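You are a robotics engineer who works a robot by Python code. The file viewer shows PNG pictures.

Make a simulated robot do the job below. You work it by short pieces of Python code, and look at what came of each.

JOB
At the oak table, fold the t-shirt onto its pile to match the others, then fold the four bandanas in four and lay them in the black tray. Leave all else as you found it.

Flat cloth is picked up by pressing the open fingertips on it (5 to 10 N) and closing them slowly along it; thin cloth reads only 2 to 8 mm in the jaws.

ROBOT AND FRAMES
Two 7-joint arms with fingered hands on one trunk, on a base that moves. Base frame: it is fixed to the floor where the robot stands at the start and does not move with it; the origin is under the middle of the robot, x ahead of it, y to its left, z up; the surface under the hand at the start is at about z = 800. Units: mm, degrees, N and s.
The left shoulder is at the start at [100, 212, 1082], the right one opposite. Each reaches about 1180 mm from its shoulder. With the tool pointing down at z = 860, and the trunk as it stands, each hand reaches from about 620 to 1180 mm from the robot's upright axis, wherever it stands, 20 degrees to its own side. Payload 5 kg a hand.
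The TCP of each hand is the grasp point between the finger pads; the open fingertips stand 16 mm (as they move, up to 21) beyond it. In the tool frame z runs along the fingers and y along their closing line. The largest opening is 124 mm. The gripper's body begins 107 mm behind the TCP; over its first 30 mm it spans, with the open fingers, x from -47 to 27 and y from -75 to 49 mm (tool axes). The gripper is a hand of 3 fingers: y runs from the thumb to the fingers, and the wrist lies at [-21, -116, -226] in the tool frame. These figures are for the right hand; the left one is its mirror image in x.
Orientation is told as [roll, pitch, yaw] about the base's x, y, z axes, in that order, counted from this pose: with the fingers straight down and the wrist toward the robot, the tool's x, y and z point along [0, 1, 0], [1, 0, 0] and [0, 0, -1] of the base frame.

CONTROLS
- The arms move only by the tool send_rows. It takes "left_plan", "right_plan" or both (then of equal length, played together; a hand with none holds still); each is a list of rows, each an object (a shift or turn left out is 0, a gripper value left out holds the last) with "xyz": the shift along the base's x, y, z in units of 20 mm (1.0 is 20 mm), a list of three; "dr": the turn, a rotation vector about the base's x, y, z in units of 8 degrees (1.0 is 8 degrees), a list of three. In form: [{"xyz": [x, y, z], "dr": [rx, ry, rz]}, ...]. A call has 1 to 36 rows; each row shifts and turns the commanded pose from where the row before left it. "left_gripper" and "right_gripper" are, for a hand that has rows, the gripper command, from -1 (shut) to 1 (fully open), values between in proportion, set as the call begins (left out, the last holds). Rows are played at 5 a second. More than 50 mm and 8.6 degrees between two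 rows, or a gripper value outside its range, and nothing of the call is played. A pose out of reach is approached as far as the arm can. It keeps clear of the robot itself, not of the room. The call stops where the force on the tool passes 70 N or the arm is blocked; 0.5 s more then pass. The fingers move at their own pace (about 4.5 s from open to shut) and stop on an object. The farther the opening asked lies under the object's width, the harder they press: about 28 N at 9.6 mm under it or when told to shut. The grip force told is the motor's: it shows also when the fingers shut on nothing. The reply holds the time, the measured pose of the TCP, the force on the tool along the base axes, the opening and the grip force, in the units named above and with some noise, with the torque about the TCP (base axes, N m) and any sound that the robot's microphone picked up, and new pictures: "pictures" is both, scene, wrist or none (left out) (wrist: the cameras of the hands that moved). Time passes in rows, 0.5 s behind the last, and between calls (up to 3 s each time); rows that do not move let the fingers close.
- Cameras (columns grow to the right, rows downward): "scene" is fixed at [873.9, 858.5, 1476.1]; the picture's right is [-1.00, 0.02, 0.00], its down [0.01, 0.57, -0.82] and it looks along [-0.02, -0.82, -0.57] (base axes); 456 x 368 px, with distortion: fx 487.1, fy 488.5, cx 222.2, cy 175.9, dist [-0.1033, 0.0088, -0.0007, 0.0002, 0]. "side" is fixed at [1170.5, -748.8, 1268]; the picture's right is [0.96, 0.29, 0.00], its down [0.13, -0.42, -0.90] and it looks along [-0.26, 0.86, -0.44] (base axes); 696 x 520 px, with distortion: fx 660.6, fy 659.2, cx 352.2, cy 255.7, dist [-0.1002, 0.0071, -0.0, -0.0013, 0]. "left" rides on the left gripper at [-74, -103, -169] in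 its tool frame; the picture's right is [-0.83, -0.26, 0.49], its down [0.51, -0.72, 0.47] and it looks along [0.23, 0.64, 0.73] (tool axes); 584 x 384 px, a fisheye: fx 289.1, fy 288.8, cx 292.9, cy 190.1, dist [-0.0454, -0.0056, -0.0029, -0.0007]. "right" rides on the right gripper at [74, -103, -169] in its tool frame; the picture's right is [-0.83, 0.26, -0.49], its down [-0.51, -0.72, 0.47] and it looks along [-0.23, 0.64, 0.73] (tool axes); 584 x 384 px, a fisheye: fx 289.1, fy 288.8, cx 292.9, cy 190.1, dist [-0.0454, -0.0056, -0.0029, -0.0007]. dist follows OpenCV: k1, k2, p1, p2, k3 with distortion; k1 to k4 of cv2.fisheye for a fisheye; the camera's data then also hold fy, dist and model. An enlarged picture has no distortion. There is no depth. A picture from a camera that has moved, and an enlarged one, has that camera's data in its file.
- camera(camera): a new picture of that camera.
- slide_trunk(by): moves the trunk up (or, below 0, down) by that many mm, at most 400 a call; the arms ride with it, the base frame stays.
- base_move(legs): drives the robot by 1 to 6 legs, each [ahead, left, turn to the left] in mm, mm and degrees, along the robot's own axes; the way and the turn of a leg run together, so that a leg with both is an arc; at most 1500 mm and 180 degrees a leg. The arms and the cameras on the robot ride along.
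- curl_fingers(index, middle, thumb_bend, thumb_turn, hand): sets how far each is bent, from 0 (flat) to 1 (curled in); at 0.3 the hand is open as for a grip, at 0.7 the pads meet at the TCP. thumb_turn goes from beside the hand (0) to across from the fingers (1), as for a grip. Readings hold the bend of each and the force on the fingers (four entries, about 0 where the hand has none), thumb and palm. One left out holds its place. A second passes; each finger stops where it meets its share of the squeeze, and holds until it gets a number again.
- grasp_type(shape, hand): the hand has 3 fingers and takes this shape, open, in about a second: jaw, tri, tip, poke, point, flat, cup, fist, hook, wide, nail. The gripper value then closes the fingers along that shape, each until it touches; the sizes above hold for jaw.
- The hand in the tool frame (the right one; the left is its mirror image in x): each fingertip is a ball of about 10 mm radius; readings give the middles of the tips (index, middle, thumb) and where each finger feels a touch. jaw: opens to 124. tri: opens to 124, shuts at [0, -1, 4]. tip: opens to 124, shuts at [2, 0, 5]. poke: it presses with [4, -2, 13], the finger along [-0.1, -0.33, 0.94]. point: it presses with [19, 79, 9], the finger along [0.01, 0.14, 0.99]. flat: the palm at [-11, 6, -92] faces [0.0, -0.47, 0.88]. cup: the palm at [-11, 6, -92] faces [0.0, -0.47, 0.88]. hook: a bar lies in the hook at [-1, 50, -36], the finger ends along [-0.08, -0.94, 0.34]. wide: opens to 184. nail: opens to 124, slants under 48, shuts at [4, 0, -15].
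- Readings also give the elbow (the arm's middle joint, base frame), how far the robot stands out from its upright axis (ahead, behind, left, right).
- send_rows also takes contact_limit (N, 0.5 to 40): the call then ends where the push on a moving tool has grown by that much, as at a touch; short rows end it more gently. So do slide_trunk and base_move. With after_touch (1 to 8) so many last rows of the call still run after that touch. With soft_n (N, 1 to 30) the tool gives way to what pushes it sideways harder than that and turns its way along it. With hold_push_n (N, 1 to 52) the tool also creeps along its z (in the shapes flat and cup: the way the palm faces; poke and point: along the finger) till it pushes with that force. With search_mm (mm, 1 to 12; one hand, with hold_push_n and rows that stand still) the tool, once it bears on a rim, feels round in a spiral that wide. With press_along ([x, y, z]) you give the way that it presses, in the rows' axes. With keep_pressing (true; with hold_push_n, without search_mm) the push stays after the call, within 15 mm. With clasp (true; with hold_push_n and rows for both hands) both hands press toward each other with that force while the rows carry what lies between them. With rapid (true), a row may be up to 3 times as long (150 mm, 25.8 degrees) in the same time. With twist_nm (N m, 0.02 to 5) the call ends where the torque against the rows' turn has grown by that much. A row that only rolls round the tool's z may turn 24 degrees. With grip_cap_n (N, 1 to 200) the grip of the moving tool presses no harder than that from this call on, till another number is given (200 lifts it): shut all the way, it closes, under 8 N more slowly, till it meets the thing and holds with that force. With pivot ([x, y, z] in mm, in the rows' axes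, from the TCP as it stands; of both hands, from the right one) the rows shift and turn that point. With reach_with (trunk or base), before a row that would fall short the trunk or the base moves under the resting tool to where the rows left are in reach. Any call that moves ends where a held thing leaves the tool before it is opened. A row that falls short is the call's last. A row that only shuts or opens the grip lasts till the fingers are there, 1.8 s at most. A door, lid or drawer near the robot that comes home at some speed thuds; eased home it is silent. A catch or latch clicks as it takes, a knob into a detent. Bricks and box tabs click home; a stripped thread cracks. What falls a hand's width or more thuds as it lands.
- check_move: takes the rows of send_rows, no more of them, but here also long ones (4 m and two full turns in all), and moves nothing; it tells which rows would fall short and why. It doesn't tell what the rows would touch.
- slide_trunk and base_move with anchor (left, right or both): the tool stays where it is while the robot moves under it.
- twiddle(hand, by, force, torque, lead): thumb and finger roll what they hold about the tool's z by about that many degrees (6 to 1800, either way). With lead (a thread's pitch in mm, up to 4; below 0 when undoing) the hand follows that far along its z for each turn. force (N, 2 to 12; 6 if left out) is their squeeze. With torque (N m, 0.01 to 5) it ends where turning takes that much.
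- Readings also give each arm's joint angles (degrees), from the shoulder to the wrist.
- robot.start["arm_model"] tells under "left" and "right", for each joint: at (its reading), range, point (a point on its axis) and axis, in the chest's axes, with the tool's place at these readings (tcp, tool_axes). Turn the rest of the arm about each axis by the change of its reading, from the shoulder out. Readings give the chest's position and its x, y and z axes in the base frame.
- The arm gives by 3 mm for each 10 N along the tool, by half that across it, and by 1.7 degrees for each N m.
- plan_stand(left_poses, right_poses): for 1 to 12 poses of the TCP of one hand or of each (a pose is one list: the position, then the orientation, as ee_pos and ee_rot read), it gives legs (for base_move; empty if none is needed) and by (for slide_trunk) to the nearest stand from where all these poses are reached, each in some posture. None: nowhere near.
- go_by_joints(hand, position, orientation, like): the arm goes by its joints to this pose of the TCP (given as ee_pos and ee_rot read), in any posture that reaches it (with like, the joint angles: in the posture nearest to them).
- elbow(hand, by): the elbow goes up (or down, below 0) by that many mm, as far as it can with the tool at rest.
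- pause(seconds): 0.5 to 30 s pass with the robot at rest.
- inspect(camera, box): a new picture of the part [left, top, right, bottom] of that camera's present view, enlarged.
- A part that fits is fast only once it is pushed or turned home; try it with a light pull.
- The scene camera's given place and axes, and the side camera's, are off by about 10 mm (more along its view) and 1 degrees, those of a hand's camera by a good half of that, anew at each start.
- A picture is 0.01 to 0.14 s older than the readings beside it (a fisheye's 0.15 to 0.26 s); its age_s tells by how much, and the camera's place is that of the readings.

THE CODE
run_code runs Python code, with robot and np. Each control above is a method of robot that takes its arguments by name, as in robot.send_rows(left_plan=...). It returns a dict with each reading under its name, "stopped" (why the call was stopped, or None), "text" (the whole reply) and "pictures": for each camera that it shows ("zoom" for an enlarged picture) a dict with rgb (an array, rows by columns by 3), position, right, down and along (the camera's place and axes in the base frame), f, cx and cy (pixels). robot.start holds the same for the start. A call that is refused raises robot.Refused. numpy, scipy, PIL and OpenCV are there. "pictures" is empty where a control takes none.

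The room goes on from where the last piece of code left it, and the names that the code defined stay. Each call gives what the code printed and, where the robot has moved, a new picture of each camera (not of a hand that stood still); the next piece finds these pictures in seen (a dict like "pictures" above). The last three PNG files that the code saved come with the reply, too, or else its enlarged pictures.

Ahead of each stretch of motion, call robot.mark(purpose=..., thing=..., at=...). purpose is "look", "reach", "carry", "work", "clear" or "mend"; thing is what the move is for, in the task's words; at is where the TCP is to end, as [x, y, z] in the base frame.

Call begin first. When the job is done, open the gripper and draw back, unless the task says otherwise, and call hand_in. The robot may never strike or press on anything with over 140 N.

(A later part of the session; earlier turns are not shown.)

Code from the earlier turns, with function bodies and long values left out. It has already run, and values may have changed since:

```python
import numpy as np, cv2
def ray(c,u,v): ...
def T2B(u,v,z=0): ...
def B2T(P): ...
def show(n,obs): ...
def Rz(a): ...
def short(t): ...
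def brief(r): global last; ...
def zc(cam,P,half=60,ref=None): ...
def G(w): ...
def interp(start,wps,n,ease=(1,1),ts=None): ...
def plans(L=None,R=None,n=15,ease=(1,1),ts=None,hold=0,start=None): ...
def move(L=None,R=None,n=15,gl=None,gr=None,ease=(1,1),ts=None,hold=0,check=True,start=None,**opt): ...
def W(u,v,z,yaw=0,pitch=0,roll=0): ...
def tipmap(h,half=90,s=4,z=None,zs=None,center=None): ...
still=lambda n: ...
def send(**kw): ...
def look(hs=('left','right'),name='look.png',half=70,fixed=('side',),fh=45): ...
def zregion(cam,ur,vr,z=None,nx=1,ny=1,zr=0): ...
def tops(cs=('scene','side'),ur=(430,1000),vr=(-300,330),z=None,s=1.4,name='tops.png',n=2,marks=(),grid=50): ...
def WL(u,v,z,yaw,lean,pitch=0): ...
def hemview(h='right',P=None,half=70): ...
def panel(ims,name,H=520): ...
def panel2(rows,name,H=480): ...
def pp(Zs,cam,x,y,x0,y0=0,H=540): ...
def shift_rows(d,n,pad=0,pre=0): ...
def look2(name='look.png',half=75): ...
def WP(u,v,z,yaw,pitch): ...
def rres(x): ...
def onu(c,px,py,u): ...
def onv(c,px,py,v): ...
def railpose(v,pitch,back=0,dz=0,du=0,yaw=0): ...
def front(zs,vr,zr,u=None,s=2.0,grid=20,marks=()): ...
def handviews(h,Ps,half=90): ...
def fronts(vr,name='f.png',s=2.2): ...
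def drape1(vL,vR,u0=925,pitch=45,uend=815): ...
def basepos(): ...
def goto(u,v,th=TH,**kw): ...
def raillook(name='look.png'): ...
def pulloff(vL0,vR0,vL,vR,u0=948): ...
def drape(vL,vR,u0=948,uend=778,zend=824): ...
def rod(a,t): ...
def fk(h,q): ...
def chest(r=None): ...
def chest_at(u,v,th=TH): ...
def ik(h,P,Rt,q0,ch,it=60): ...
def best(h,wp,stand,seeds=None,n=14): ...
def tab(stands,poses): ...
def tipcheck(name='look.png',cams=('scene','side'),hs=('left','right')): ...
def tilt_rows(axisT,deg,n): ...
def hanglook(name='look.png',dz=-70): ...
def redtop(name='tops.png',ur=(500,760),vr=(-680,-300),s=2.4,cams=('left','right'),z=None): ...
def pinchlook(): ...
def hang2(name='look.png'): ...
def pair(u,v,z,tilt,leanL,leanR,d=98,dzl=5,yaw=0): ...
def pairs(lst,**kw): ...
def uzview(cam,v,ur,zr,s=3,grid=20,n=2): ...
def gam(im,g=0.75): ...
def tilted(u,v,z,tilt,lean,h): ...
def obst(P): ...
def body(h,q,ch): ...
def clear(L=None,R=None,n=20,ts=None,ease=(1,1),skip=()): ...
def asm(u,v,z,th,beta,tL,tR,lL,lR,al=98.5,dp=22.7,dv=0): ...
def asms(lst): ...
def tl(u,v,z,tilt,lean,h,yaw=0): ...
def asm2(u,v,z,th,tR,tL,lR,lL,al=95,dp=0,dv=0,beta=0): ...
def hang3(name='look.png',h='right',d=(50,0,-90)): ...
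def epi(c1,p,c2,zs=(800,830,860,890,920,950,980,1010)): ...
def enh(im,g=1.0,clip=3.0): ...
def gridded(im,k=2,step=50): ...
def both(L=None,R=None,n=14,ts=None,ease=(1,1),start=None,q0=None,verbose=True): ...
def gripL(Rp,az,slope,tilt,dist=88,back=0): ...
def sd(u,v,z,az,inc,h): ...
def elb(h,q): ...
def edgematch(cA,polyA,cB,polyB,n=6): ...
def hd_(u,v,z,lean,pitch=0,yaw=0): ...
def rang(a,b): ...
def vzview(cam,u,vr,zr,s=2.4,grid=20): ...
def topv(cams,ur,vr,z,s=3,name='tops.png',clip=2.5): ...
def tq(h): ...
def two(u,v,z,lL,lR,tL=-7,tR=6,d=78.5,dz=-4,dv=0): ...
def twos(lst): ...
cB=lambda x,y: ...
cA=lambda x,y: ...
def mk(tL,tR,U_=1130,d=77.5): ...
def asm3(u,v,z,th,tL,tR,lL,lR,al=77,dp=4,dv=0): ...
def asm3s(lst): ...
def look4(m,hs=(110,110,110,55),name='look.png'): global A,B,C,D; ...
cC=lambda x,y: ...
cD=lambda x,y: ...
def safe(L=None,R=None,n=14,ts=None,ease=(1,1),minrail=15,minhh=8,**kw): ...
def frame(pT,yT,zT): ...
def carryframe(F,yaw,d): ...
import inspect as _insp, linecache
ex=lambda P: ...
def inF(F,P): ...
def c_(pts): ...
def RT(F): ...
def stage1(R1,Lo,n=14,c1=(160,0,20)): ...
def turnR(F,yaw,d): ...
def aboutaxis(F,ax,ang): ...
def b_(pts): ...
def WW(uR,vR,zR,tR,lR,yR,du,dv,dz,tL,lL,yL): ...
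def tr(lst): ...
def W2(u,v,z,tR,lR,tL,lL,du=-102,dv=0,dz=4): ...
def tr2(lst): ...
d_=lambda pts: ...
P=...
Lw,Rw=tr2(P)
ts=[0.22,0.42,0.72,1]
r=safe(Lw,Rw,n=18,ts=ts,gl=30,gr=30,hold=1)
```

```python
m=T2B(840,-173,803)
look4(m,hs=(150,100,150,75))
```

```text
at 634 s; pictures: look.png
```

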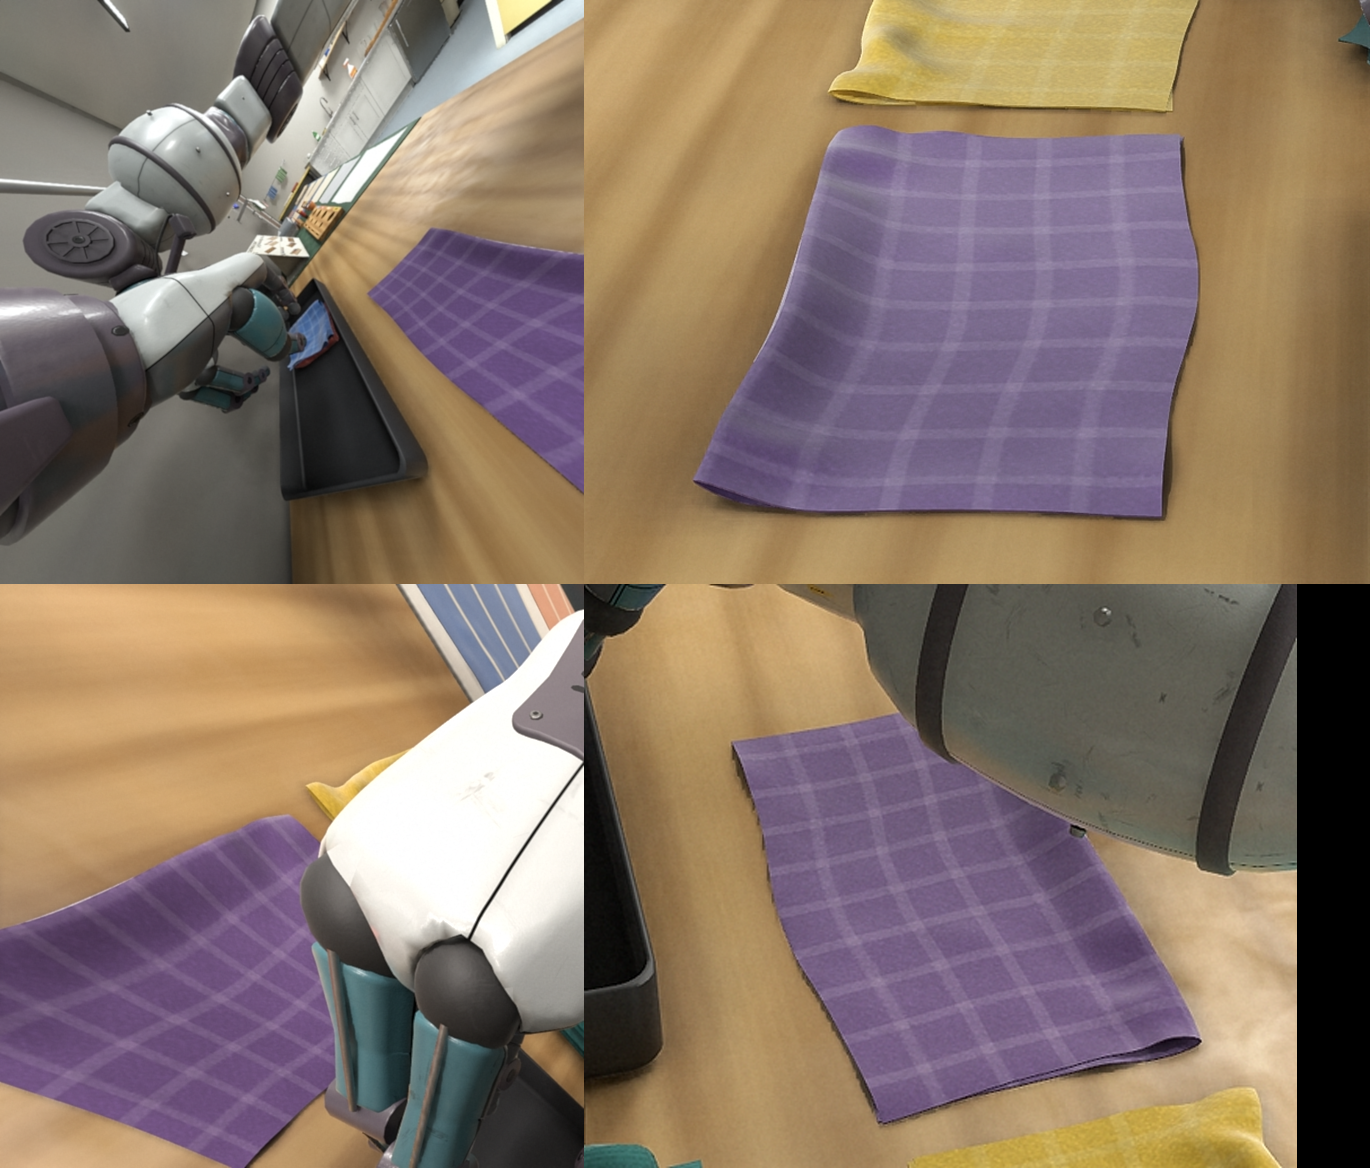

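```python
def onz(c,x,y,z):
    o,d=ray(c,x,y); return np.round(B2T(o+d*(z-o[2])/d[2]),1)
show('far right',[cC(1162,518),cD(733,742),cA(369,294)]); show('far left',[cC(1182,136),cD(879,1122),cB(246,1167)])
show('near right',[cC(694,482),cA(431,229)]); show('near left',[cC(832,135),cD(1201,1041)])
print('middle stripe'); 
for x,y in ((1197,307),(1120,304),(1040,303),(960,303),(880,307),(830,298)): print(onz(*cC(x,y),803))
print('open edge'); 
for x,y in ((1162,518),(1168,430),(1182,360),(1197,305),(1198,260),(1186,200),(1182,136)): print(onz(*cC(x,y),802))
print('crest (z 808)')
for x,y in ((694,482),(735,400),(775,320),(790,280),(812,200),(830,140)): print(onz(*cC(x,y),808))
print('ends'); 
for x,y in ((800,510),(950,512),(1080,515),(930,132),(1020,138),(1100,137)): print(onz(*cC(x,y),803))
ks=sorted([k for k in linecache.cache if k.startswith('code')],key=lambda s:int(s[4:]))
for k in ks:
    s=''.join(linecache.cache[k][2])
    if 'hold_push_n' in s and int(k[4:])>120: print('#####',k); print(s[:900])
```

```text
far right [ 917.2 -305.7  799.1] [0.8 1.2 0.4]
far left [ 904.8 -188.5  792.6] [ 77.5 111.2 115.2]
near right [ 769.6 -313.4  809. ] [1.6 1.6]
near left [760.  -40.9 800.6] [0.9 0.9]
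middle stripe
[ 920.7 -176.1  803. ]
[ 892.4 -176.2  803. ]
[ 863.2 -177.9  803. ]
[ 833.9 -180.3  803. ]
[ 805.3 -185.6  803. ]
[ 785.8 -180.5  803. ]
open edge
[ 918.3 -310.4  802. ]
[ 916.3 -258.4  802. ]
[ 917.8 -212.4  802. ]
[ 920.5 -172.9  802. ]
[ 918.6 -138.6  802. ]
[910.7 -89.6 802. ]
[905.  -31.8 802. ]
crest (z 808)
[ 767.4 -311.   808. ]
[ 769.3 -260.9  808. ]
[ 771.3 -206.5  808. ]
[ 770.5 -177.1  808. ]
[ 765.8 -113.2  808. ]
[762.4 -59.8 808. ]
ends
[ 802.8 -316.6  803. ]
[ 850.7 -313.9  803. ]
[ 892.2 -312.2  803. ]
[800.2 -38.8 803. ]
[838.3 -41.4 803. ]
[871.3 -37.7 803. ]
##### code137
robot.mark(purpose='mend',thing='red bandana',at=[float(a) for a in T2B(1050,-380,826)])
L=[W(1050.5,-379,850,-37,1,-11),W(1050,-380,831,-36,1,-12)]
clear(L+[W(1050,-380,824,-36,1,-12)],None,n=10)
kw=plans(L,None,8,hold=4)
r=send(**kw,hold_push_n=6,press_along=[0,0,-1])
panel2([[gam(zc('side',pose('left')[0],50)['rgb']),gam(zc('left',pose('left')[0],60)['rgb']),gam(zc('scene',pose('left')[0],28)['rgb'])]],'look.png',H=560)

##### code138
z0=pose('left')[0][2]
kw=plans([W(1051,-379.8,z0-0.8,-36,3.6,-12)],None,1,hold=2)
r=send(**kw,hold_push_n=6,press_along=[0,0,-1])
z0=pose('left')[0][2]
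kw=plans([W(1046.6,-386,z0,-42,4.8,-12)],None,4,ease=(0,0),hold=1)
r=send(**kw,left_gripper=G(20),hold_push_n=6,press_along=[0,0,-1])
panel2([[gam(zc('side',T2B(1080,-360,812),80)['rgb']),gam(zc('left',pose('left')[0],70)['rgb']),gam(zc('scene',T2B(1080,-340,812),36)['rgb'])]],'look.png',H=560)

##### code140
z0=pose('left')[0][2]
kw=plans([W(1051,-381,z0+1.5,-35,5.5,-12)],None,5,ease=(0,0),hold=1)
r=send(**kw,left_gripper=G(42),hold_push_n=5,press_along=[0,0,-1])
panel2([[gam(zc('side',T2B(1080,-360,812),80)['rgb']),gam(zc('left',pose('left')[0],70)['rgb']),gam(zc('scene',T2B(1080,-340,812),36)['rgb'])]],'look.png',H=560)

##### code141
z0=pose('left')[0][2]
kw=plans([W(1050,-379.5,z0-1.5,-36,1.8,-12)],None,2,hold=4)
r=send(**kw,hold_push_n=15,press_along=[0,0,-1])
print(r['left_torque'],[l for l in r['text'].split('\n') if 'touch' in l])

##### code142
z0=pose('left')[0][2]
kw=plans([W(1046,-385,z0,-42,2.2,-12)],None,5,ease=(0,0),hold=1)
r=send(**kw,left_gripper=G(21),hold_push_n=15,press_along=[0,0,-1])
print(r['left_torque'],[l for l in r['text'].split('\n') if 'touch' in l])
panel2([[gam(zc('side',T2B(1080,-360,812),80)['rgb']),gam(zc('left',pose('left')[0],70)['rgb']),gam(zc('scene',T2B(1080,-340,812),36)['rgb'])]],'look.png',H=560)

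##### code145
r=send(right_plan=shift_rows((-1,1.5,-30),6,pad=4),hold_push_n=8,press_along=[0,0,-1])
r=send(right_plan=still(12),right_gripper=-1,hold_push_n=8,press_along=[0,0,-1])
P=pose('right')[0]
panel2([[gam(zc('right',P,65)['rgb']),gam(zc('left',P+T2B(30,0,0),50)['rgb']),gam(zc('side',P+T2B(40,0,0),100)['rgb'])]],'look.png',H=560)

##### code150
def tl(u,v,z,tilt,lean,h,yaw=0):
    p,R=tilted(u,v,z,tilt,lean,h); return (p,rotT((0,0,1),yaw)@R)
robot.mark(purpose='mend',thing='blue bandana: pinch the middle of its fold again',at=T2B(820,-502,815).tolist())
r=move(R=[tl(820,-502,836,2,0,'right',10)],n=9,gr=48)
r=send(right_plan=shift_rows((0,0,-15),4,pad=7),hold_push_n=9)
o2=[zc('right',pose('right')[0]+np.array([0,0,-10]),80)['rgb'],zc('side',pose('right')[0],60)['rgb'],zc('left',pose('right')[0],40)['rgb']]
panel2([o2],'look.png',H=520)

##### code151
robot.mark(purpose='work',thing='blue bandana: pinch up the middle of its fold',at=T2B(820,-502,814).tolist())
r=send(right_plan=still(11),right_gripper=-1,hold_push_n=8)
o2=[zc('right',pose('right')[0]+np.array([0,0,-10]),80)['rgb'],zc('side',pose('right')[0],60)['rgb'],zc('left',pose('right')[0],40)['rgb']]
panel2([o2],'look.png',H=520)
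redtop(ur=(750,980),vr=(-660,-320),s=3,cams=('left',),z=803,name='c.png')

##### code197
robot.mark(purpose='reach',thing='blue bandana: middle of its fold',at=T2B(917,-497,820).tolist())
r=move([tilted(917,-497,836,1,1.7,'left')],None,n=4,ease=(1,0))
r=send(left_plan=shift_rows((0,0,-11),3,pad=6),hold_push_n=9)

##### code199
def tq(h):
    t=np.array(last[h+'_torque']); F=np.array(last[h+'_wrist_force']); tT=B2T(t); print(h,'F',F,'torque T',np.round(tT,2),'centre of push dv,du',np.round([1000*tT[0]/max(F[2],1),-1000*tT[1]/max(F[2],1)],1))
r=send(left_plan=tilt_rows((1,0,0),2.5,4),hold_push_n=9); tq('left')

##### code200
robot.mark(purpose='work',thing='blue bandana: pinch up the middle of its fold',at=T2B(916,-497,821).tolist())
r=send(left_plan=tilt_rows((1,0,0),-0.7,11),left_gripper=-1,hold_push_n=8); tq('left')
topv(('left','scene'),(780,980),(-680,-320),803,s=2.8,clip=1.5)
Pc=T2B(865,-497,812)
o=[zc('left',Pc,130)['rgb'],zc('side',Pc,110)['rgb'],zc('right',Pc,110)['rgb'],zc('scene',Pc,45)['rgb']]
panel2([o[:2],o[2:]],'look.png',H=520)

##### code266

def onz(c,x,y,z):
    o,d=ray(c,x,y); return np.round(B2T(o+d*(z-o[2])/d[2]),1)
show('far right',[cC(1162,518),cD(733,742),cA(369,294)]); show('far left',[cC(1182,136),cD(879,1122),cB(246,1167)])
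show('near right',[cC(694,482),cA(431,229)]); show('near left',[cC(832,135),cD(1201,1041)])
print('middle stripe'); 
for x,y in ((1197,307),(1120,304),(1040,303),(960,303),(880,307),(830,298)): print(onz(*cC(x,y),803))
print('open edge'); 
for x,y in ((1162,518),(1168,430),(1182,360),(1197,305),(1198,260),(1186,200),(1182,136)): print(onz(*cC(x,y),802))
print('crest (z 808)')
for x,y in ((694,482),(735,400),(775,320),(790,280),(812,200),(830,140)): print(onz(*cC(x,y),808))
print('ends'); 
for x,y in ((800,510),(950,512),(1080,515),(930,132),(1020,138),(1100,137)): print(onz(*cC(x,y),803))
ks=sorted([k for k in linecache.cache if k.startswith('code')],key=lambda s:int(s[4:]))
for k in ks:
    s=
at 634 s; pictures: none, as the robot has not moved
```

```python
Lw=[tilted(995,-130,950,14,12,'left'),tilted(965,-75,935,6,8,'left'),tilted(925,-120,905,1,4,'left'),tilted(900,-172,880,0,1,'left')]
Rw=[tilted(1090,-265,940,13,8,'right'),tilted(960,-275,915,7,2,'right'),tilted(835,-225,875,3,0,'right'),tilted(795,-176,838,2,0,'right')]
ts=[0.2,0.47,0.76,1]
qs,en=both(Lw,Rw,n=24,ts=ts); print({h:(np.round(q).tolist(),elb(h,q)) for h,q in qs.items()})
print(short(robot.check_move(**plans(Lw,Rw,24,ts=ts))['text']))
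for tL in (0,4,8):
    P=[(900,-173,830,0,0),(930,-150,960,8,-8),(1140,-105,965,10,-10),(1140,-110,915,0,-5),(1140,-190,835,-15,-15)]
    L2=[tilted(u,v,z+5,tL*(u>1000),lL,'left') for u,v,z,lL,lR in P]; R2=[tilted(u-100,v,z,2+tL*(u>1000),lR,'right') for u,v,z,lL,lR in P]
    q2,e2=both(L2,R2,n=24,start=en,q0=qs); print(tL,{h:np.round(q).tolist() for h,q in q2.items()})
```

```text
hand-hand (32, 'palm', 'palm', 23) margin {'left': 38, 'right': 31} err {'left': np.float64(0.0), 'right': np.float64(0.0)} {'r:rail': (39, 'fore', 0), 'r:table': (37, 'fing', 23)}
{'left': ([125.0, 51.0, -85.0, 95.0, 118.0, -68.0, -51.0], ([580.0, 229.0, 1078.0], [921.0, -52.0, 1103.0])), 'right': ([131.0, 26.0, -98.0, 106.0, 98.0, -47.0, -13.0], ([701.0, -719.0, 1114.0], [808.0, -292.0, 1064.0]))}
every row is in reach
hand-hand (10, 'palm', 'palm', 9) margin {'left': 2, 'right': 28} err {'left': np.float64(5.0), 'right': np.float64(0.0)} {'l:rail': (55, 'fore', 14), 'l:wall': (34, 'wrist', 16), 'l:table': (33, 'fing', 23), 'l:tray': (23, 'fing', 23), 'r:table': (30, 'fing', 0), 'r:tray': (27, 'fing', 23)}
0 {'left': [127.0, 13.0, -93.0, 29.0, 114.0, -84.0, -75.0], 'right': [117.0, 17.0, -81.0, 63.0, 120.0, -56.0, -58.0]}
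hand-hand (11, 'palm', 'palm', 9) margin {'left': 23, 'right': 30} err {'left': np.float64(0.0), 'right': np.float64(0.0)} {'l:rail': (56, 'fore', 12), 'l:wall': (48, 'wrist', 14), 'l:table': (32, 'fing', 23), 'l:tray': (23, 'fing', 23), 'r:table': (30, 'fing', 0), 'r:tray': (26, 'fing', 23)}
4 {'left': [127.0, 17.0, -92.0, 39.0, 112.0, -78.0, -72.0], 'right': [117.0, 18.0, -81.0, 66.0, 117.0, -53.0, -58.0]}
hand-hand (12, 'palm', 'palm', 2) margin {'left': 29, 'right': 32} err {'left': np.float64(0.1), 'right': np.float64(0.0)} {'l:rail': (56, 'fore', 14), 'l:table': (31, 'fing', 23), 'l:tray': (23, 'fing', 23), 'r:table': (29, 'fing', 0), 'r:tray': (25, 'fing', 23)}
8 {'left': [127.0, 21.0, -92.0, 46.0, 109.0, -73.0, -69.0], 'right': [117.0, 20.0, -82.0, 69.0, 115.0, -50.0, -58.0]}
at 634 s; pictures: scene, side
```

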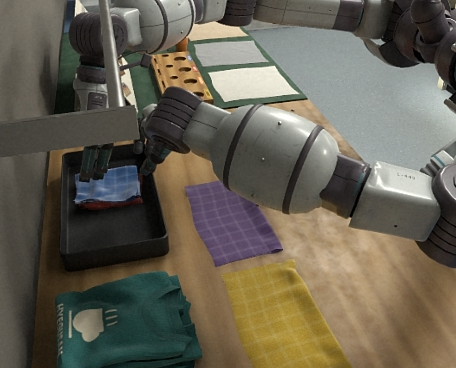

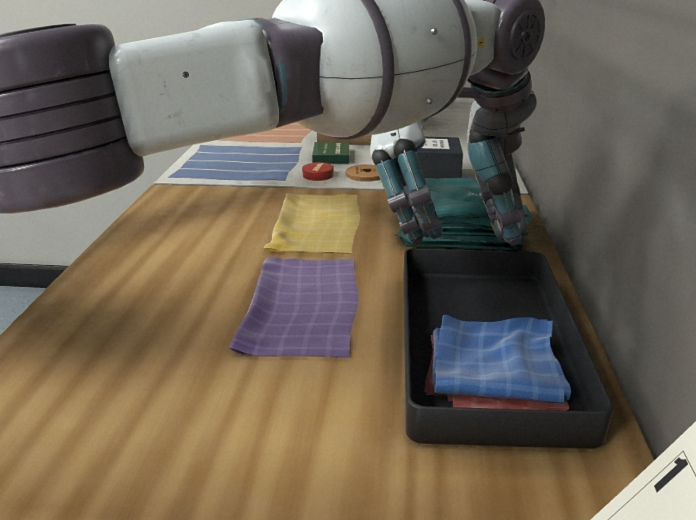

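```python
Lw=[tilted(995,-130,950,14,12,'left'),tilted(965,-75,935,6,8,'left'),tilted(928,-120,905,2,4,'left'),tilted(903,-172,884,1,1,'left')]
Rw=[tilted(1090,-265,940,13,8,'right'),tilted(960,-275,915,7,2,'right'),tilted(835,-225,875,3,0,'right'),tilted(796,-176,836,2,0,'right')]
robot.mark(purpose='reach',thing='purple bandana: middle of its fold',at=T2B(796,-176,814).tolist())
r=safe(Lw,Rw,n=24,ts=[0.2,0.47,0.76,1],gl=44,gr=62,ease=(1,0))
if r:
    r=send(right_plan=shift_rows((0,0,-15),4,pad=7),hold_push_n=9); tq('right')
    look4(T2B(845,-175,812),hs=(130,100,130,60))
```

```text
>> ["left joints allow a turn about the tool's z of: [130.0, -80.0]", "right joints allow a turn about the tool's z of: [170.0, -60.0]"]
t=639.2 stopped=None base=[227.8, -290.4, 13.4] chest=[305.6, -272.0, 1099.3]
 left: T=[903.3, -172.0, 883.4] rpyT=[0.6, -0.8, -90.1] F=[-0.4, -0.3, -0.3] w=42.2 grip=0.1 ff=[0.0, 0.1, 0.0, 0.1, 0.0, 0.0] elbowT=[581.0, 228.0, 1083.0] q=[124.8, 50.7, -85.8, 95.2, 117.7, -67.2, -51.3]
    tips=[[-8.2, 31.6, 4.8], [16.3, 32.7, 5.6], [-0.6, -33.4, 4.6]] tipsT=[[895.1, -203.7, 879.0], [919.6, -204.8, 878.4], [902.8, -138.7, 878.3]]
 right: T=[797.0, -176.2, 836.3] rpyT=[-2.1, 0.0, 90.0] F=[-0.3, -0.1, 0.2] w=59.8 grip=0.0 ff=[0.0, 0.1, 0.1, 0.0, 0.0, 0.0] elbowT=[700.0, -719.0, 1115.0] q=[130.3, 25.7, -98.0, 106.1, 97.6, -46.2, -12.9]
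    tips=[[7.8, 41.0, 4.8], [-15.9, 41.1, 4.5], [0.3, -40.8, 3.8]] tipsT=[[789.4, -135.2, 831.2], [813.0, -135.1, 832.4], [796.8, -217.0, 832.5]]
t=641.8 stopped=None base=[227.8, -290.5, 13.4] chest=[304.7, -272.7, 1099.3]
 left: T=[902.7, -172.3, 884.0] rpyT=[0.7, -0.9, -90.1] F=[-0.4, -0.2, -0.3] w=42.2 grip=0.0 ff=[0.0, 0.2, 0.0, 0.0, 0.0, 0.0] elbowT=[581.0, 228.0, 1083.0] q=[124.8, 50.7, -85.8, 95.1, 117.7, -67.2, -51.3]
    tips=[[-8.2, 31.6, 4.8], [16.3, 32.7, 5.6], [-0.6, -33.4, 4.6]] tipsT=[[894.5, -203.9, 879.6], [919.0, -205.1, 879.1], [902.2, -139.0, 878.9]]
 right: T=[797.1, -175.6, 813.1] rpyT=[-2.2, -0.3, 89.9] F=[0.8, -0.9, 9.0] w=61.7 grip=0.1 ff=[1.8, 0.0, 0.0, 0.1, 1.0, 0.0] elbowT=[701.0, -718.0, 1099.0] q=[128.2, 25.6, -98.6, 105.9, 95.4, -45.1, -12.8]
    tips=[[8.1, 39.7, 4.9], [-15.9, 41.1, 4.5], [-0.4, -41.9, 4.6]] tipsT=[[789.3, -135.8, 808.1], [813.3, -134.5, 809.4], [797.6, -217.5, 808.3]]
right F [ 0.8 -0.9  9. ] torque T [-0.04 -0.   -0.11] centre of push dv,du [-4.6  0.1]
at 642 s; pictures: scene, right, left, side, look.png
```

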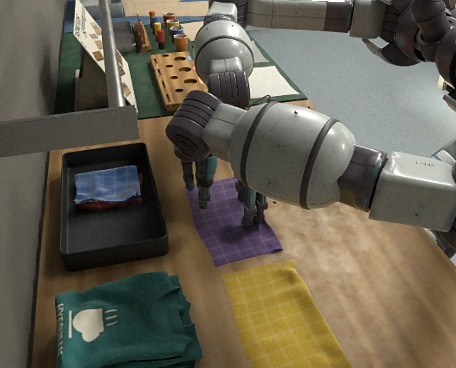

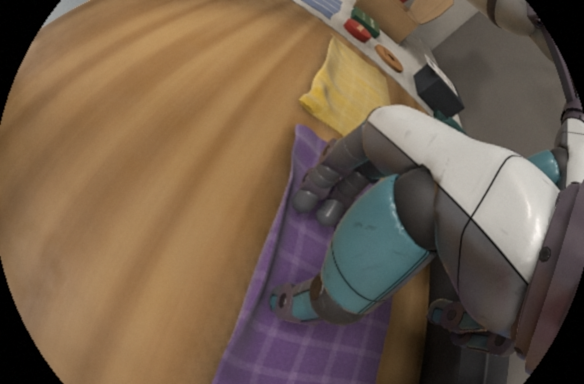

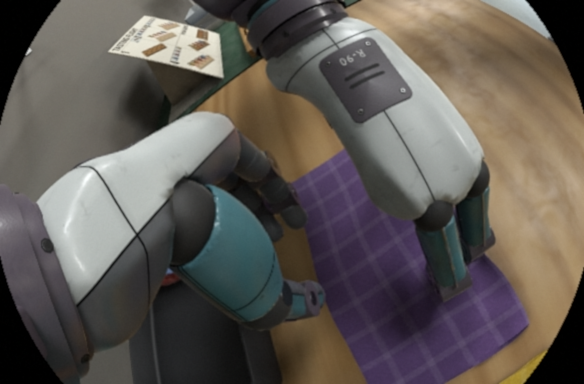

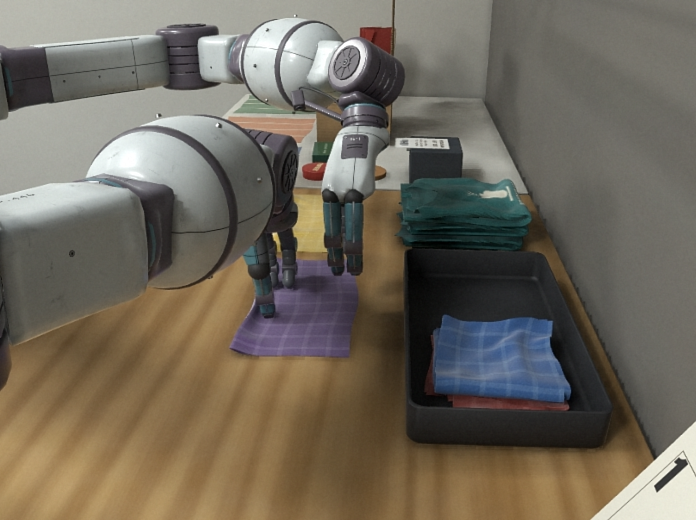

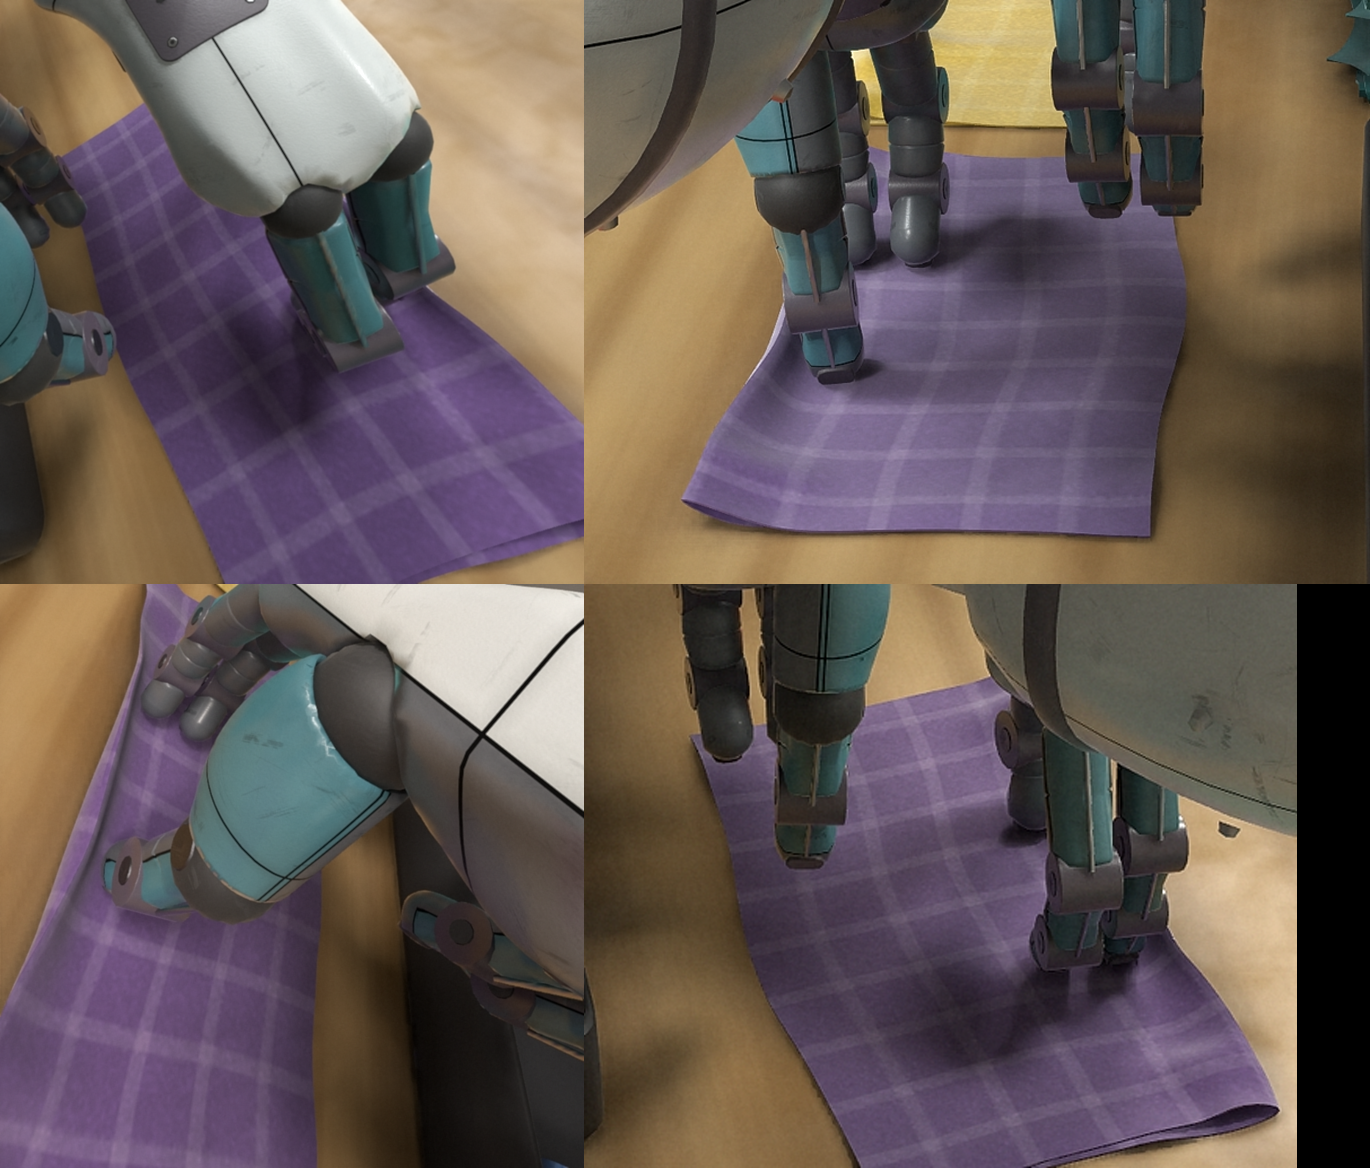

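```python
robot.mark(purpose='work',thing='purple bandana: pinch up the middle of its fold',at=T2B(797,-176,813).tolist())
r=send(right_plan=still(13),right_gripper=-1,hold_push_n=8); tq('right')
look4(T2B(860,-175,815),hs=(130,90,130,55))
```

```text
t=647.4 stopped=None base=[227.8, -290.5, 13.4] chest=[304.5, -272.6, 1099.3]
 left: T=[902.5, -172.1, 884.1] rpyT=[0.7, -0.9, -90.1] F=[-0.3, -0.2, -0.1] w=42.2 grip=0.1 ff=[0.1, 0.0, 0.0, 0.0, 0.1, 0.0] elbowT=[581.0, 228.0, 1083.0] q=[124.8, 50.7, -85.8, 95.1, 117.7, -67.2, -51.3]
    tips=[[-8.2, 31.6, 4.8], [16.3, 32.7, 5.6], [-0.6, -33.4, 4.6]] tipsT=[[894.4, -203.8, 879.7], [918.9, -204.9, 879.2], [902.1, -138.8, 879.0]]
 right: T=[796.3, -175.8, 813.4] rpyT=[-2.1, 0.0, 89.9] F=[-1.9, -0.8, 8.2] w=0.0 grip=28.2 ff=[0.0, 0.1, 0.0, 0.0, 2.8, 0.1] elbowT=[702.0, -717.0, 1099.0] q=[128.2, 25.6, -98.5, 105.8, 95.5, -45.5, -12.9]
    tips=[[8.7, 4.3, 5.3], [-15.2, 0.9, 4.7], [0.5, -13.5, 4.6]] tipsT=[[787.9, -171.5, 807.8], [811.7, -174.9, 809.3], [796.0, -189.3, 808.8]]
right F [-1.9 -0.8  8.2] torque T [-0.1   0.03 -0.09] centre of push dv,du [-11.6  -3.9]
at 647 s; pictures: scene, right, side, look.png
```

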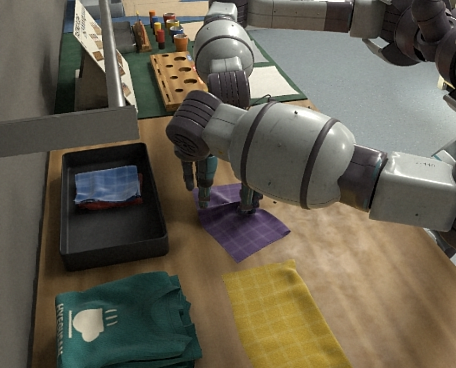

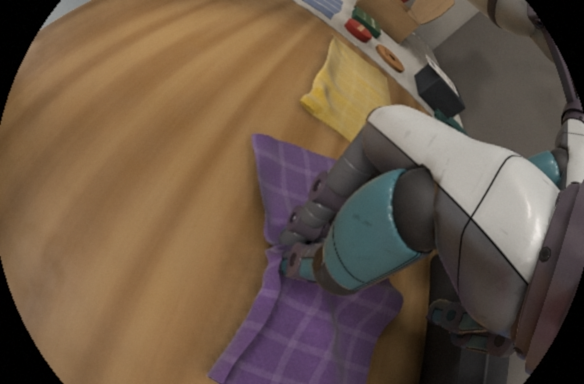

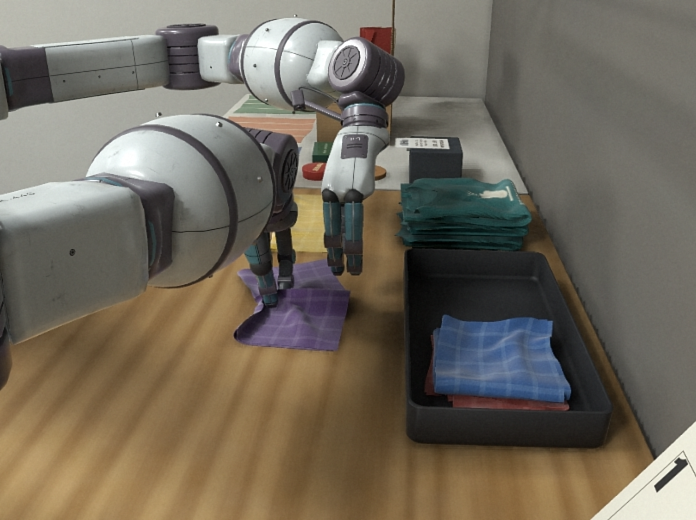

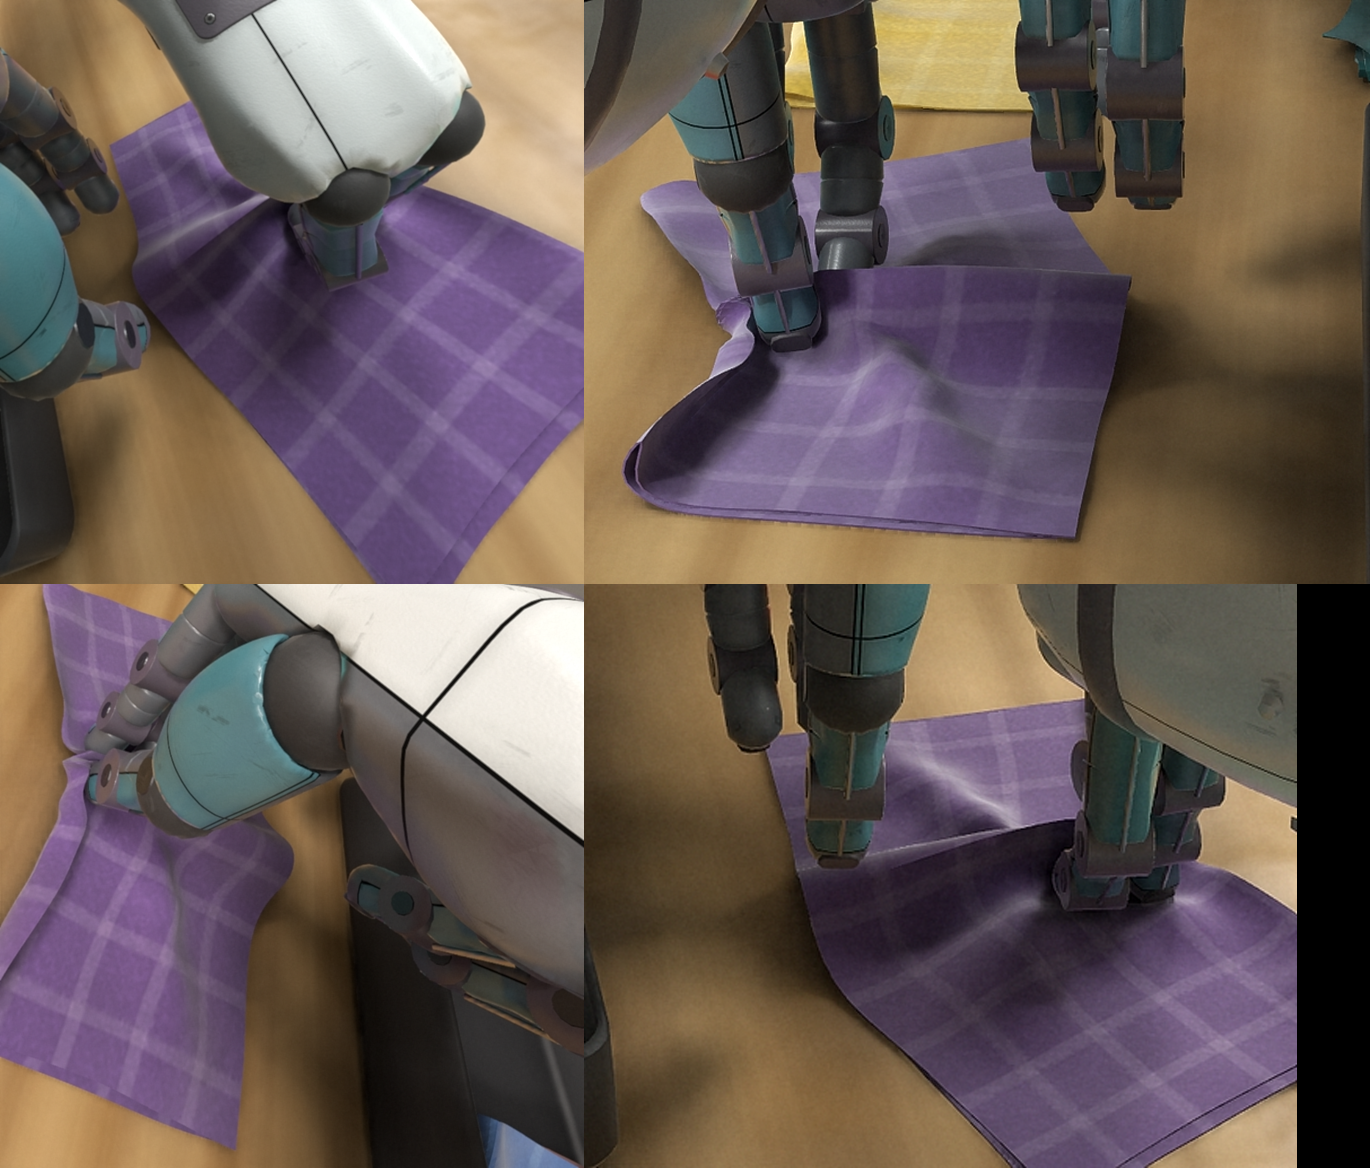

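```python
look4(T2B(895,-182,815),hs=(55,40,60,24))
topv(('scene','left'),(740,960),(-330,-20),802,s=3,clip=1.5)
```

```text
at 647 s; pictures: look.png, tops.png
```

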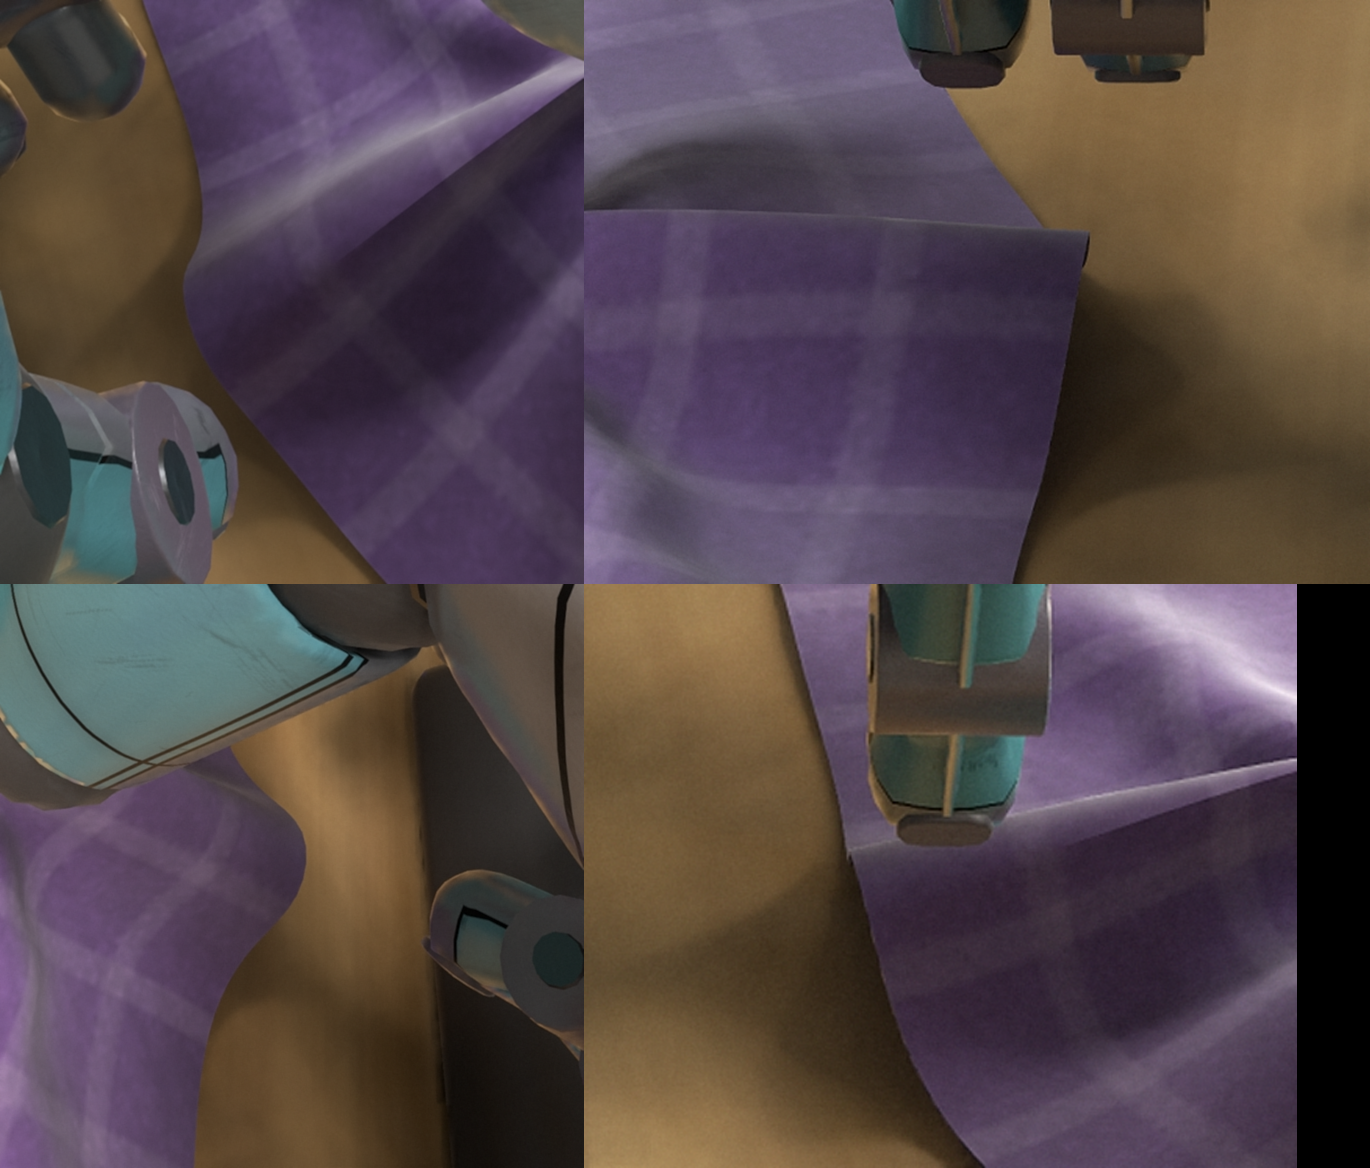

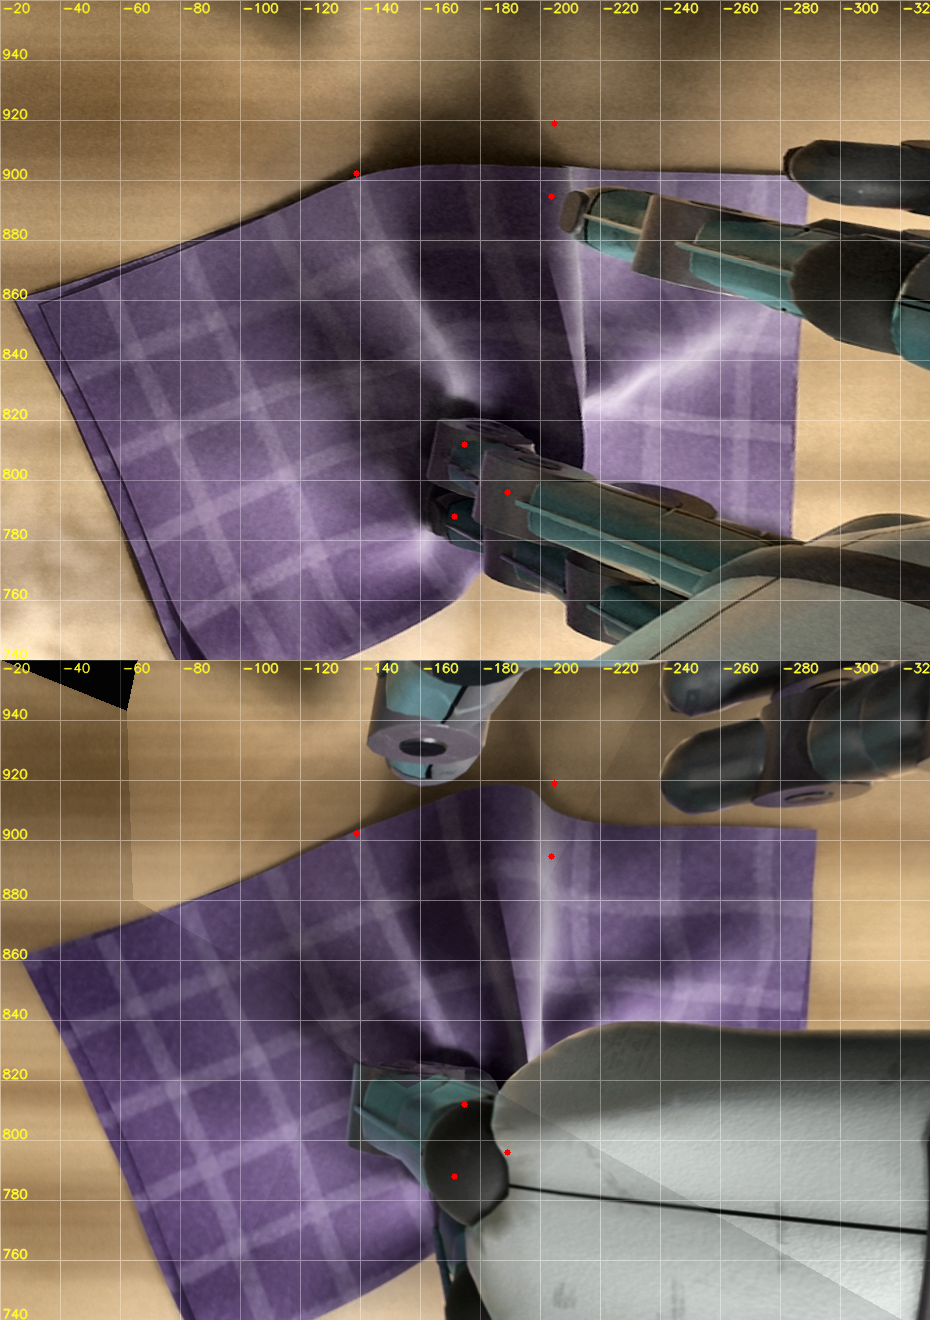

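```python
Rw=[tilted(794,-174,820,2,0,'right'),tilted(756,-147,821,2,0,'right')]
Lw=[tilted(901,-170,884,1,1,'left'),tilted(860,-145,884,1,1,'left')]
robot.mark(purpose='work',thing='purple bandana: raise the ridge along its middle',at=Rw[-1][0].tolist())
r=safe(Lw,Rw,n=10,ts=[0.18,1],hold=1)
if r:
    look4(T2B(820,-147,815),hs=(130,90,130,55))
    topv(('scene','left'),(700,920),(-300,10),802,s=3,clip=1.5)
```

```text
>> ["left joints allow a turn about the tool's z of: [140.0, -80.0]", "right joints allow a turn about the tool's z of: [160.0, -40.0]"]
t=650.0 stopped=None base=[227.7, -290.5, 13.4] chest=[305.7, -272.3, 1097.7]
 left: T=[860.8, -145.1, 883.7] rpyT=[1.2, -1.0, -90.1] F=[-0.6, -0.2, 0.0] w=42.2 grip=0.0 ff=[0.0, 0.0, 0.0, 0.0, 0.0, 0.0] elbowT=[541.0, 262.0, 1084.0] q=[125.3, 57.0, -86.2, 102.4, 117.8, -66.2, -50.6]
    tips=[[-8.2, 31.6, 4.8], [16.3, 32.7, 5.6], [-0.6, -33.4, 4.6]] tipsT=[[852.7, -176.8, 879.3], [877.2, -178.0, 879.0], [860.4, -111.8, 878.5]]
 right: T=[756.8, -146.9, 817.6] rpyT=[-2.1, -0.1, 90.0] F=[-0.4, -0.1, 0.6] w=0.0 grip=27.7 ff=[0.0, 0.1, 0.0, 0.0, 0.0, 0.1] elbowT=[709.0, -697.0, 1108.0] q=[129.6, 23.0, -99.1, 109.7, 90.7, -44.5, -4.1]
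    tips=[[8.7, 4.3, 5.3], [-16.7, 0.7, 3.7], [0.6, -13.1, 4.2]] tipsT=[[748.3, -142.6, 812.0], [773.6, -146.2, 814.5], [756.4, -160.0, 813.4]]
at 650 s; pictures: scene, right, left, side, look.png, tops.png
```

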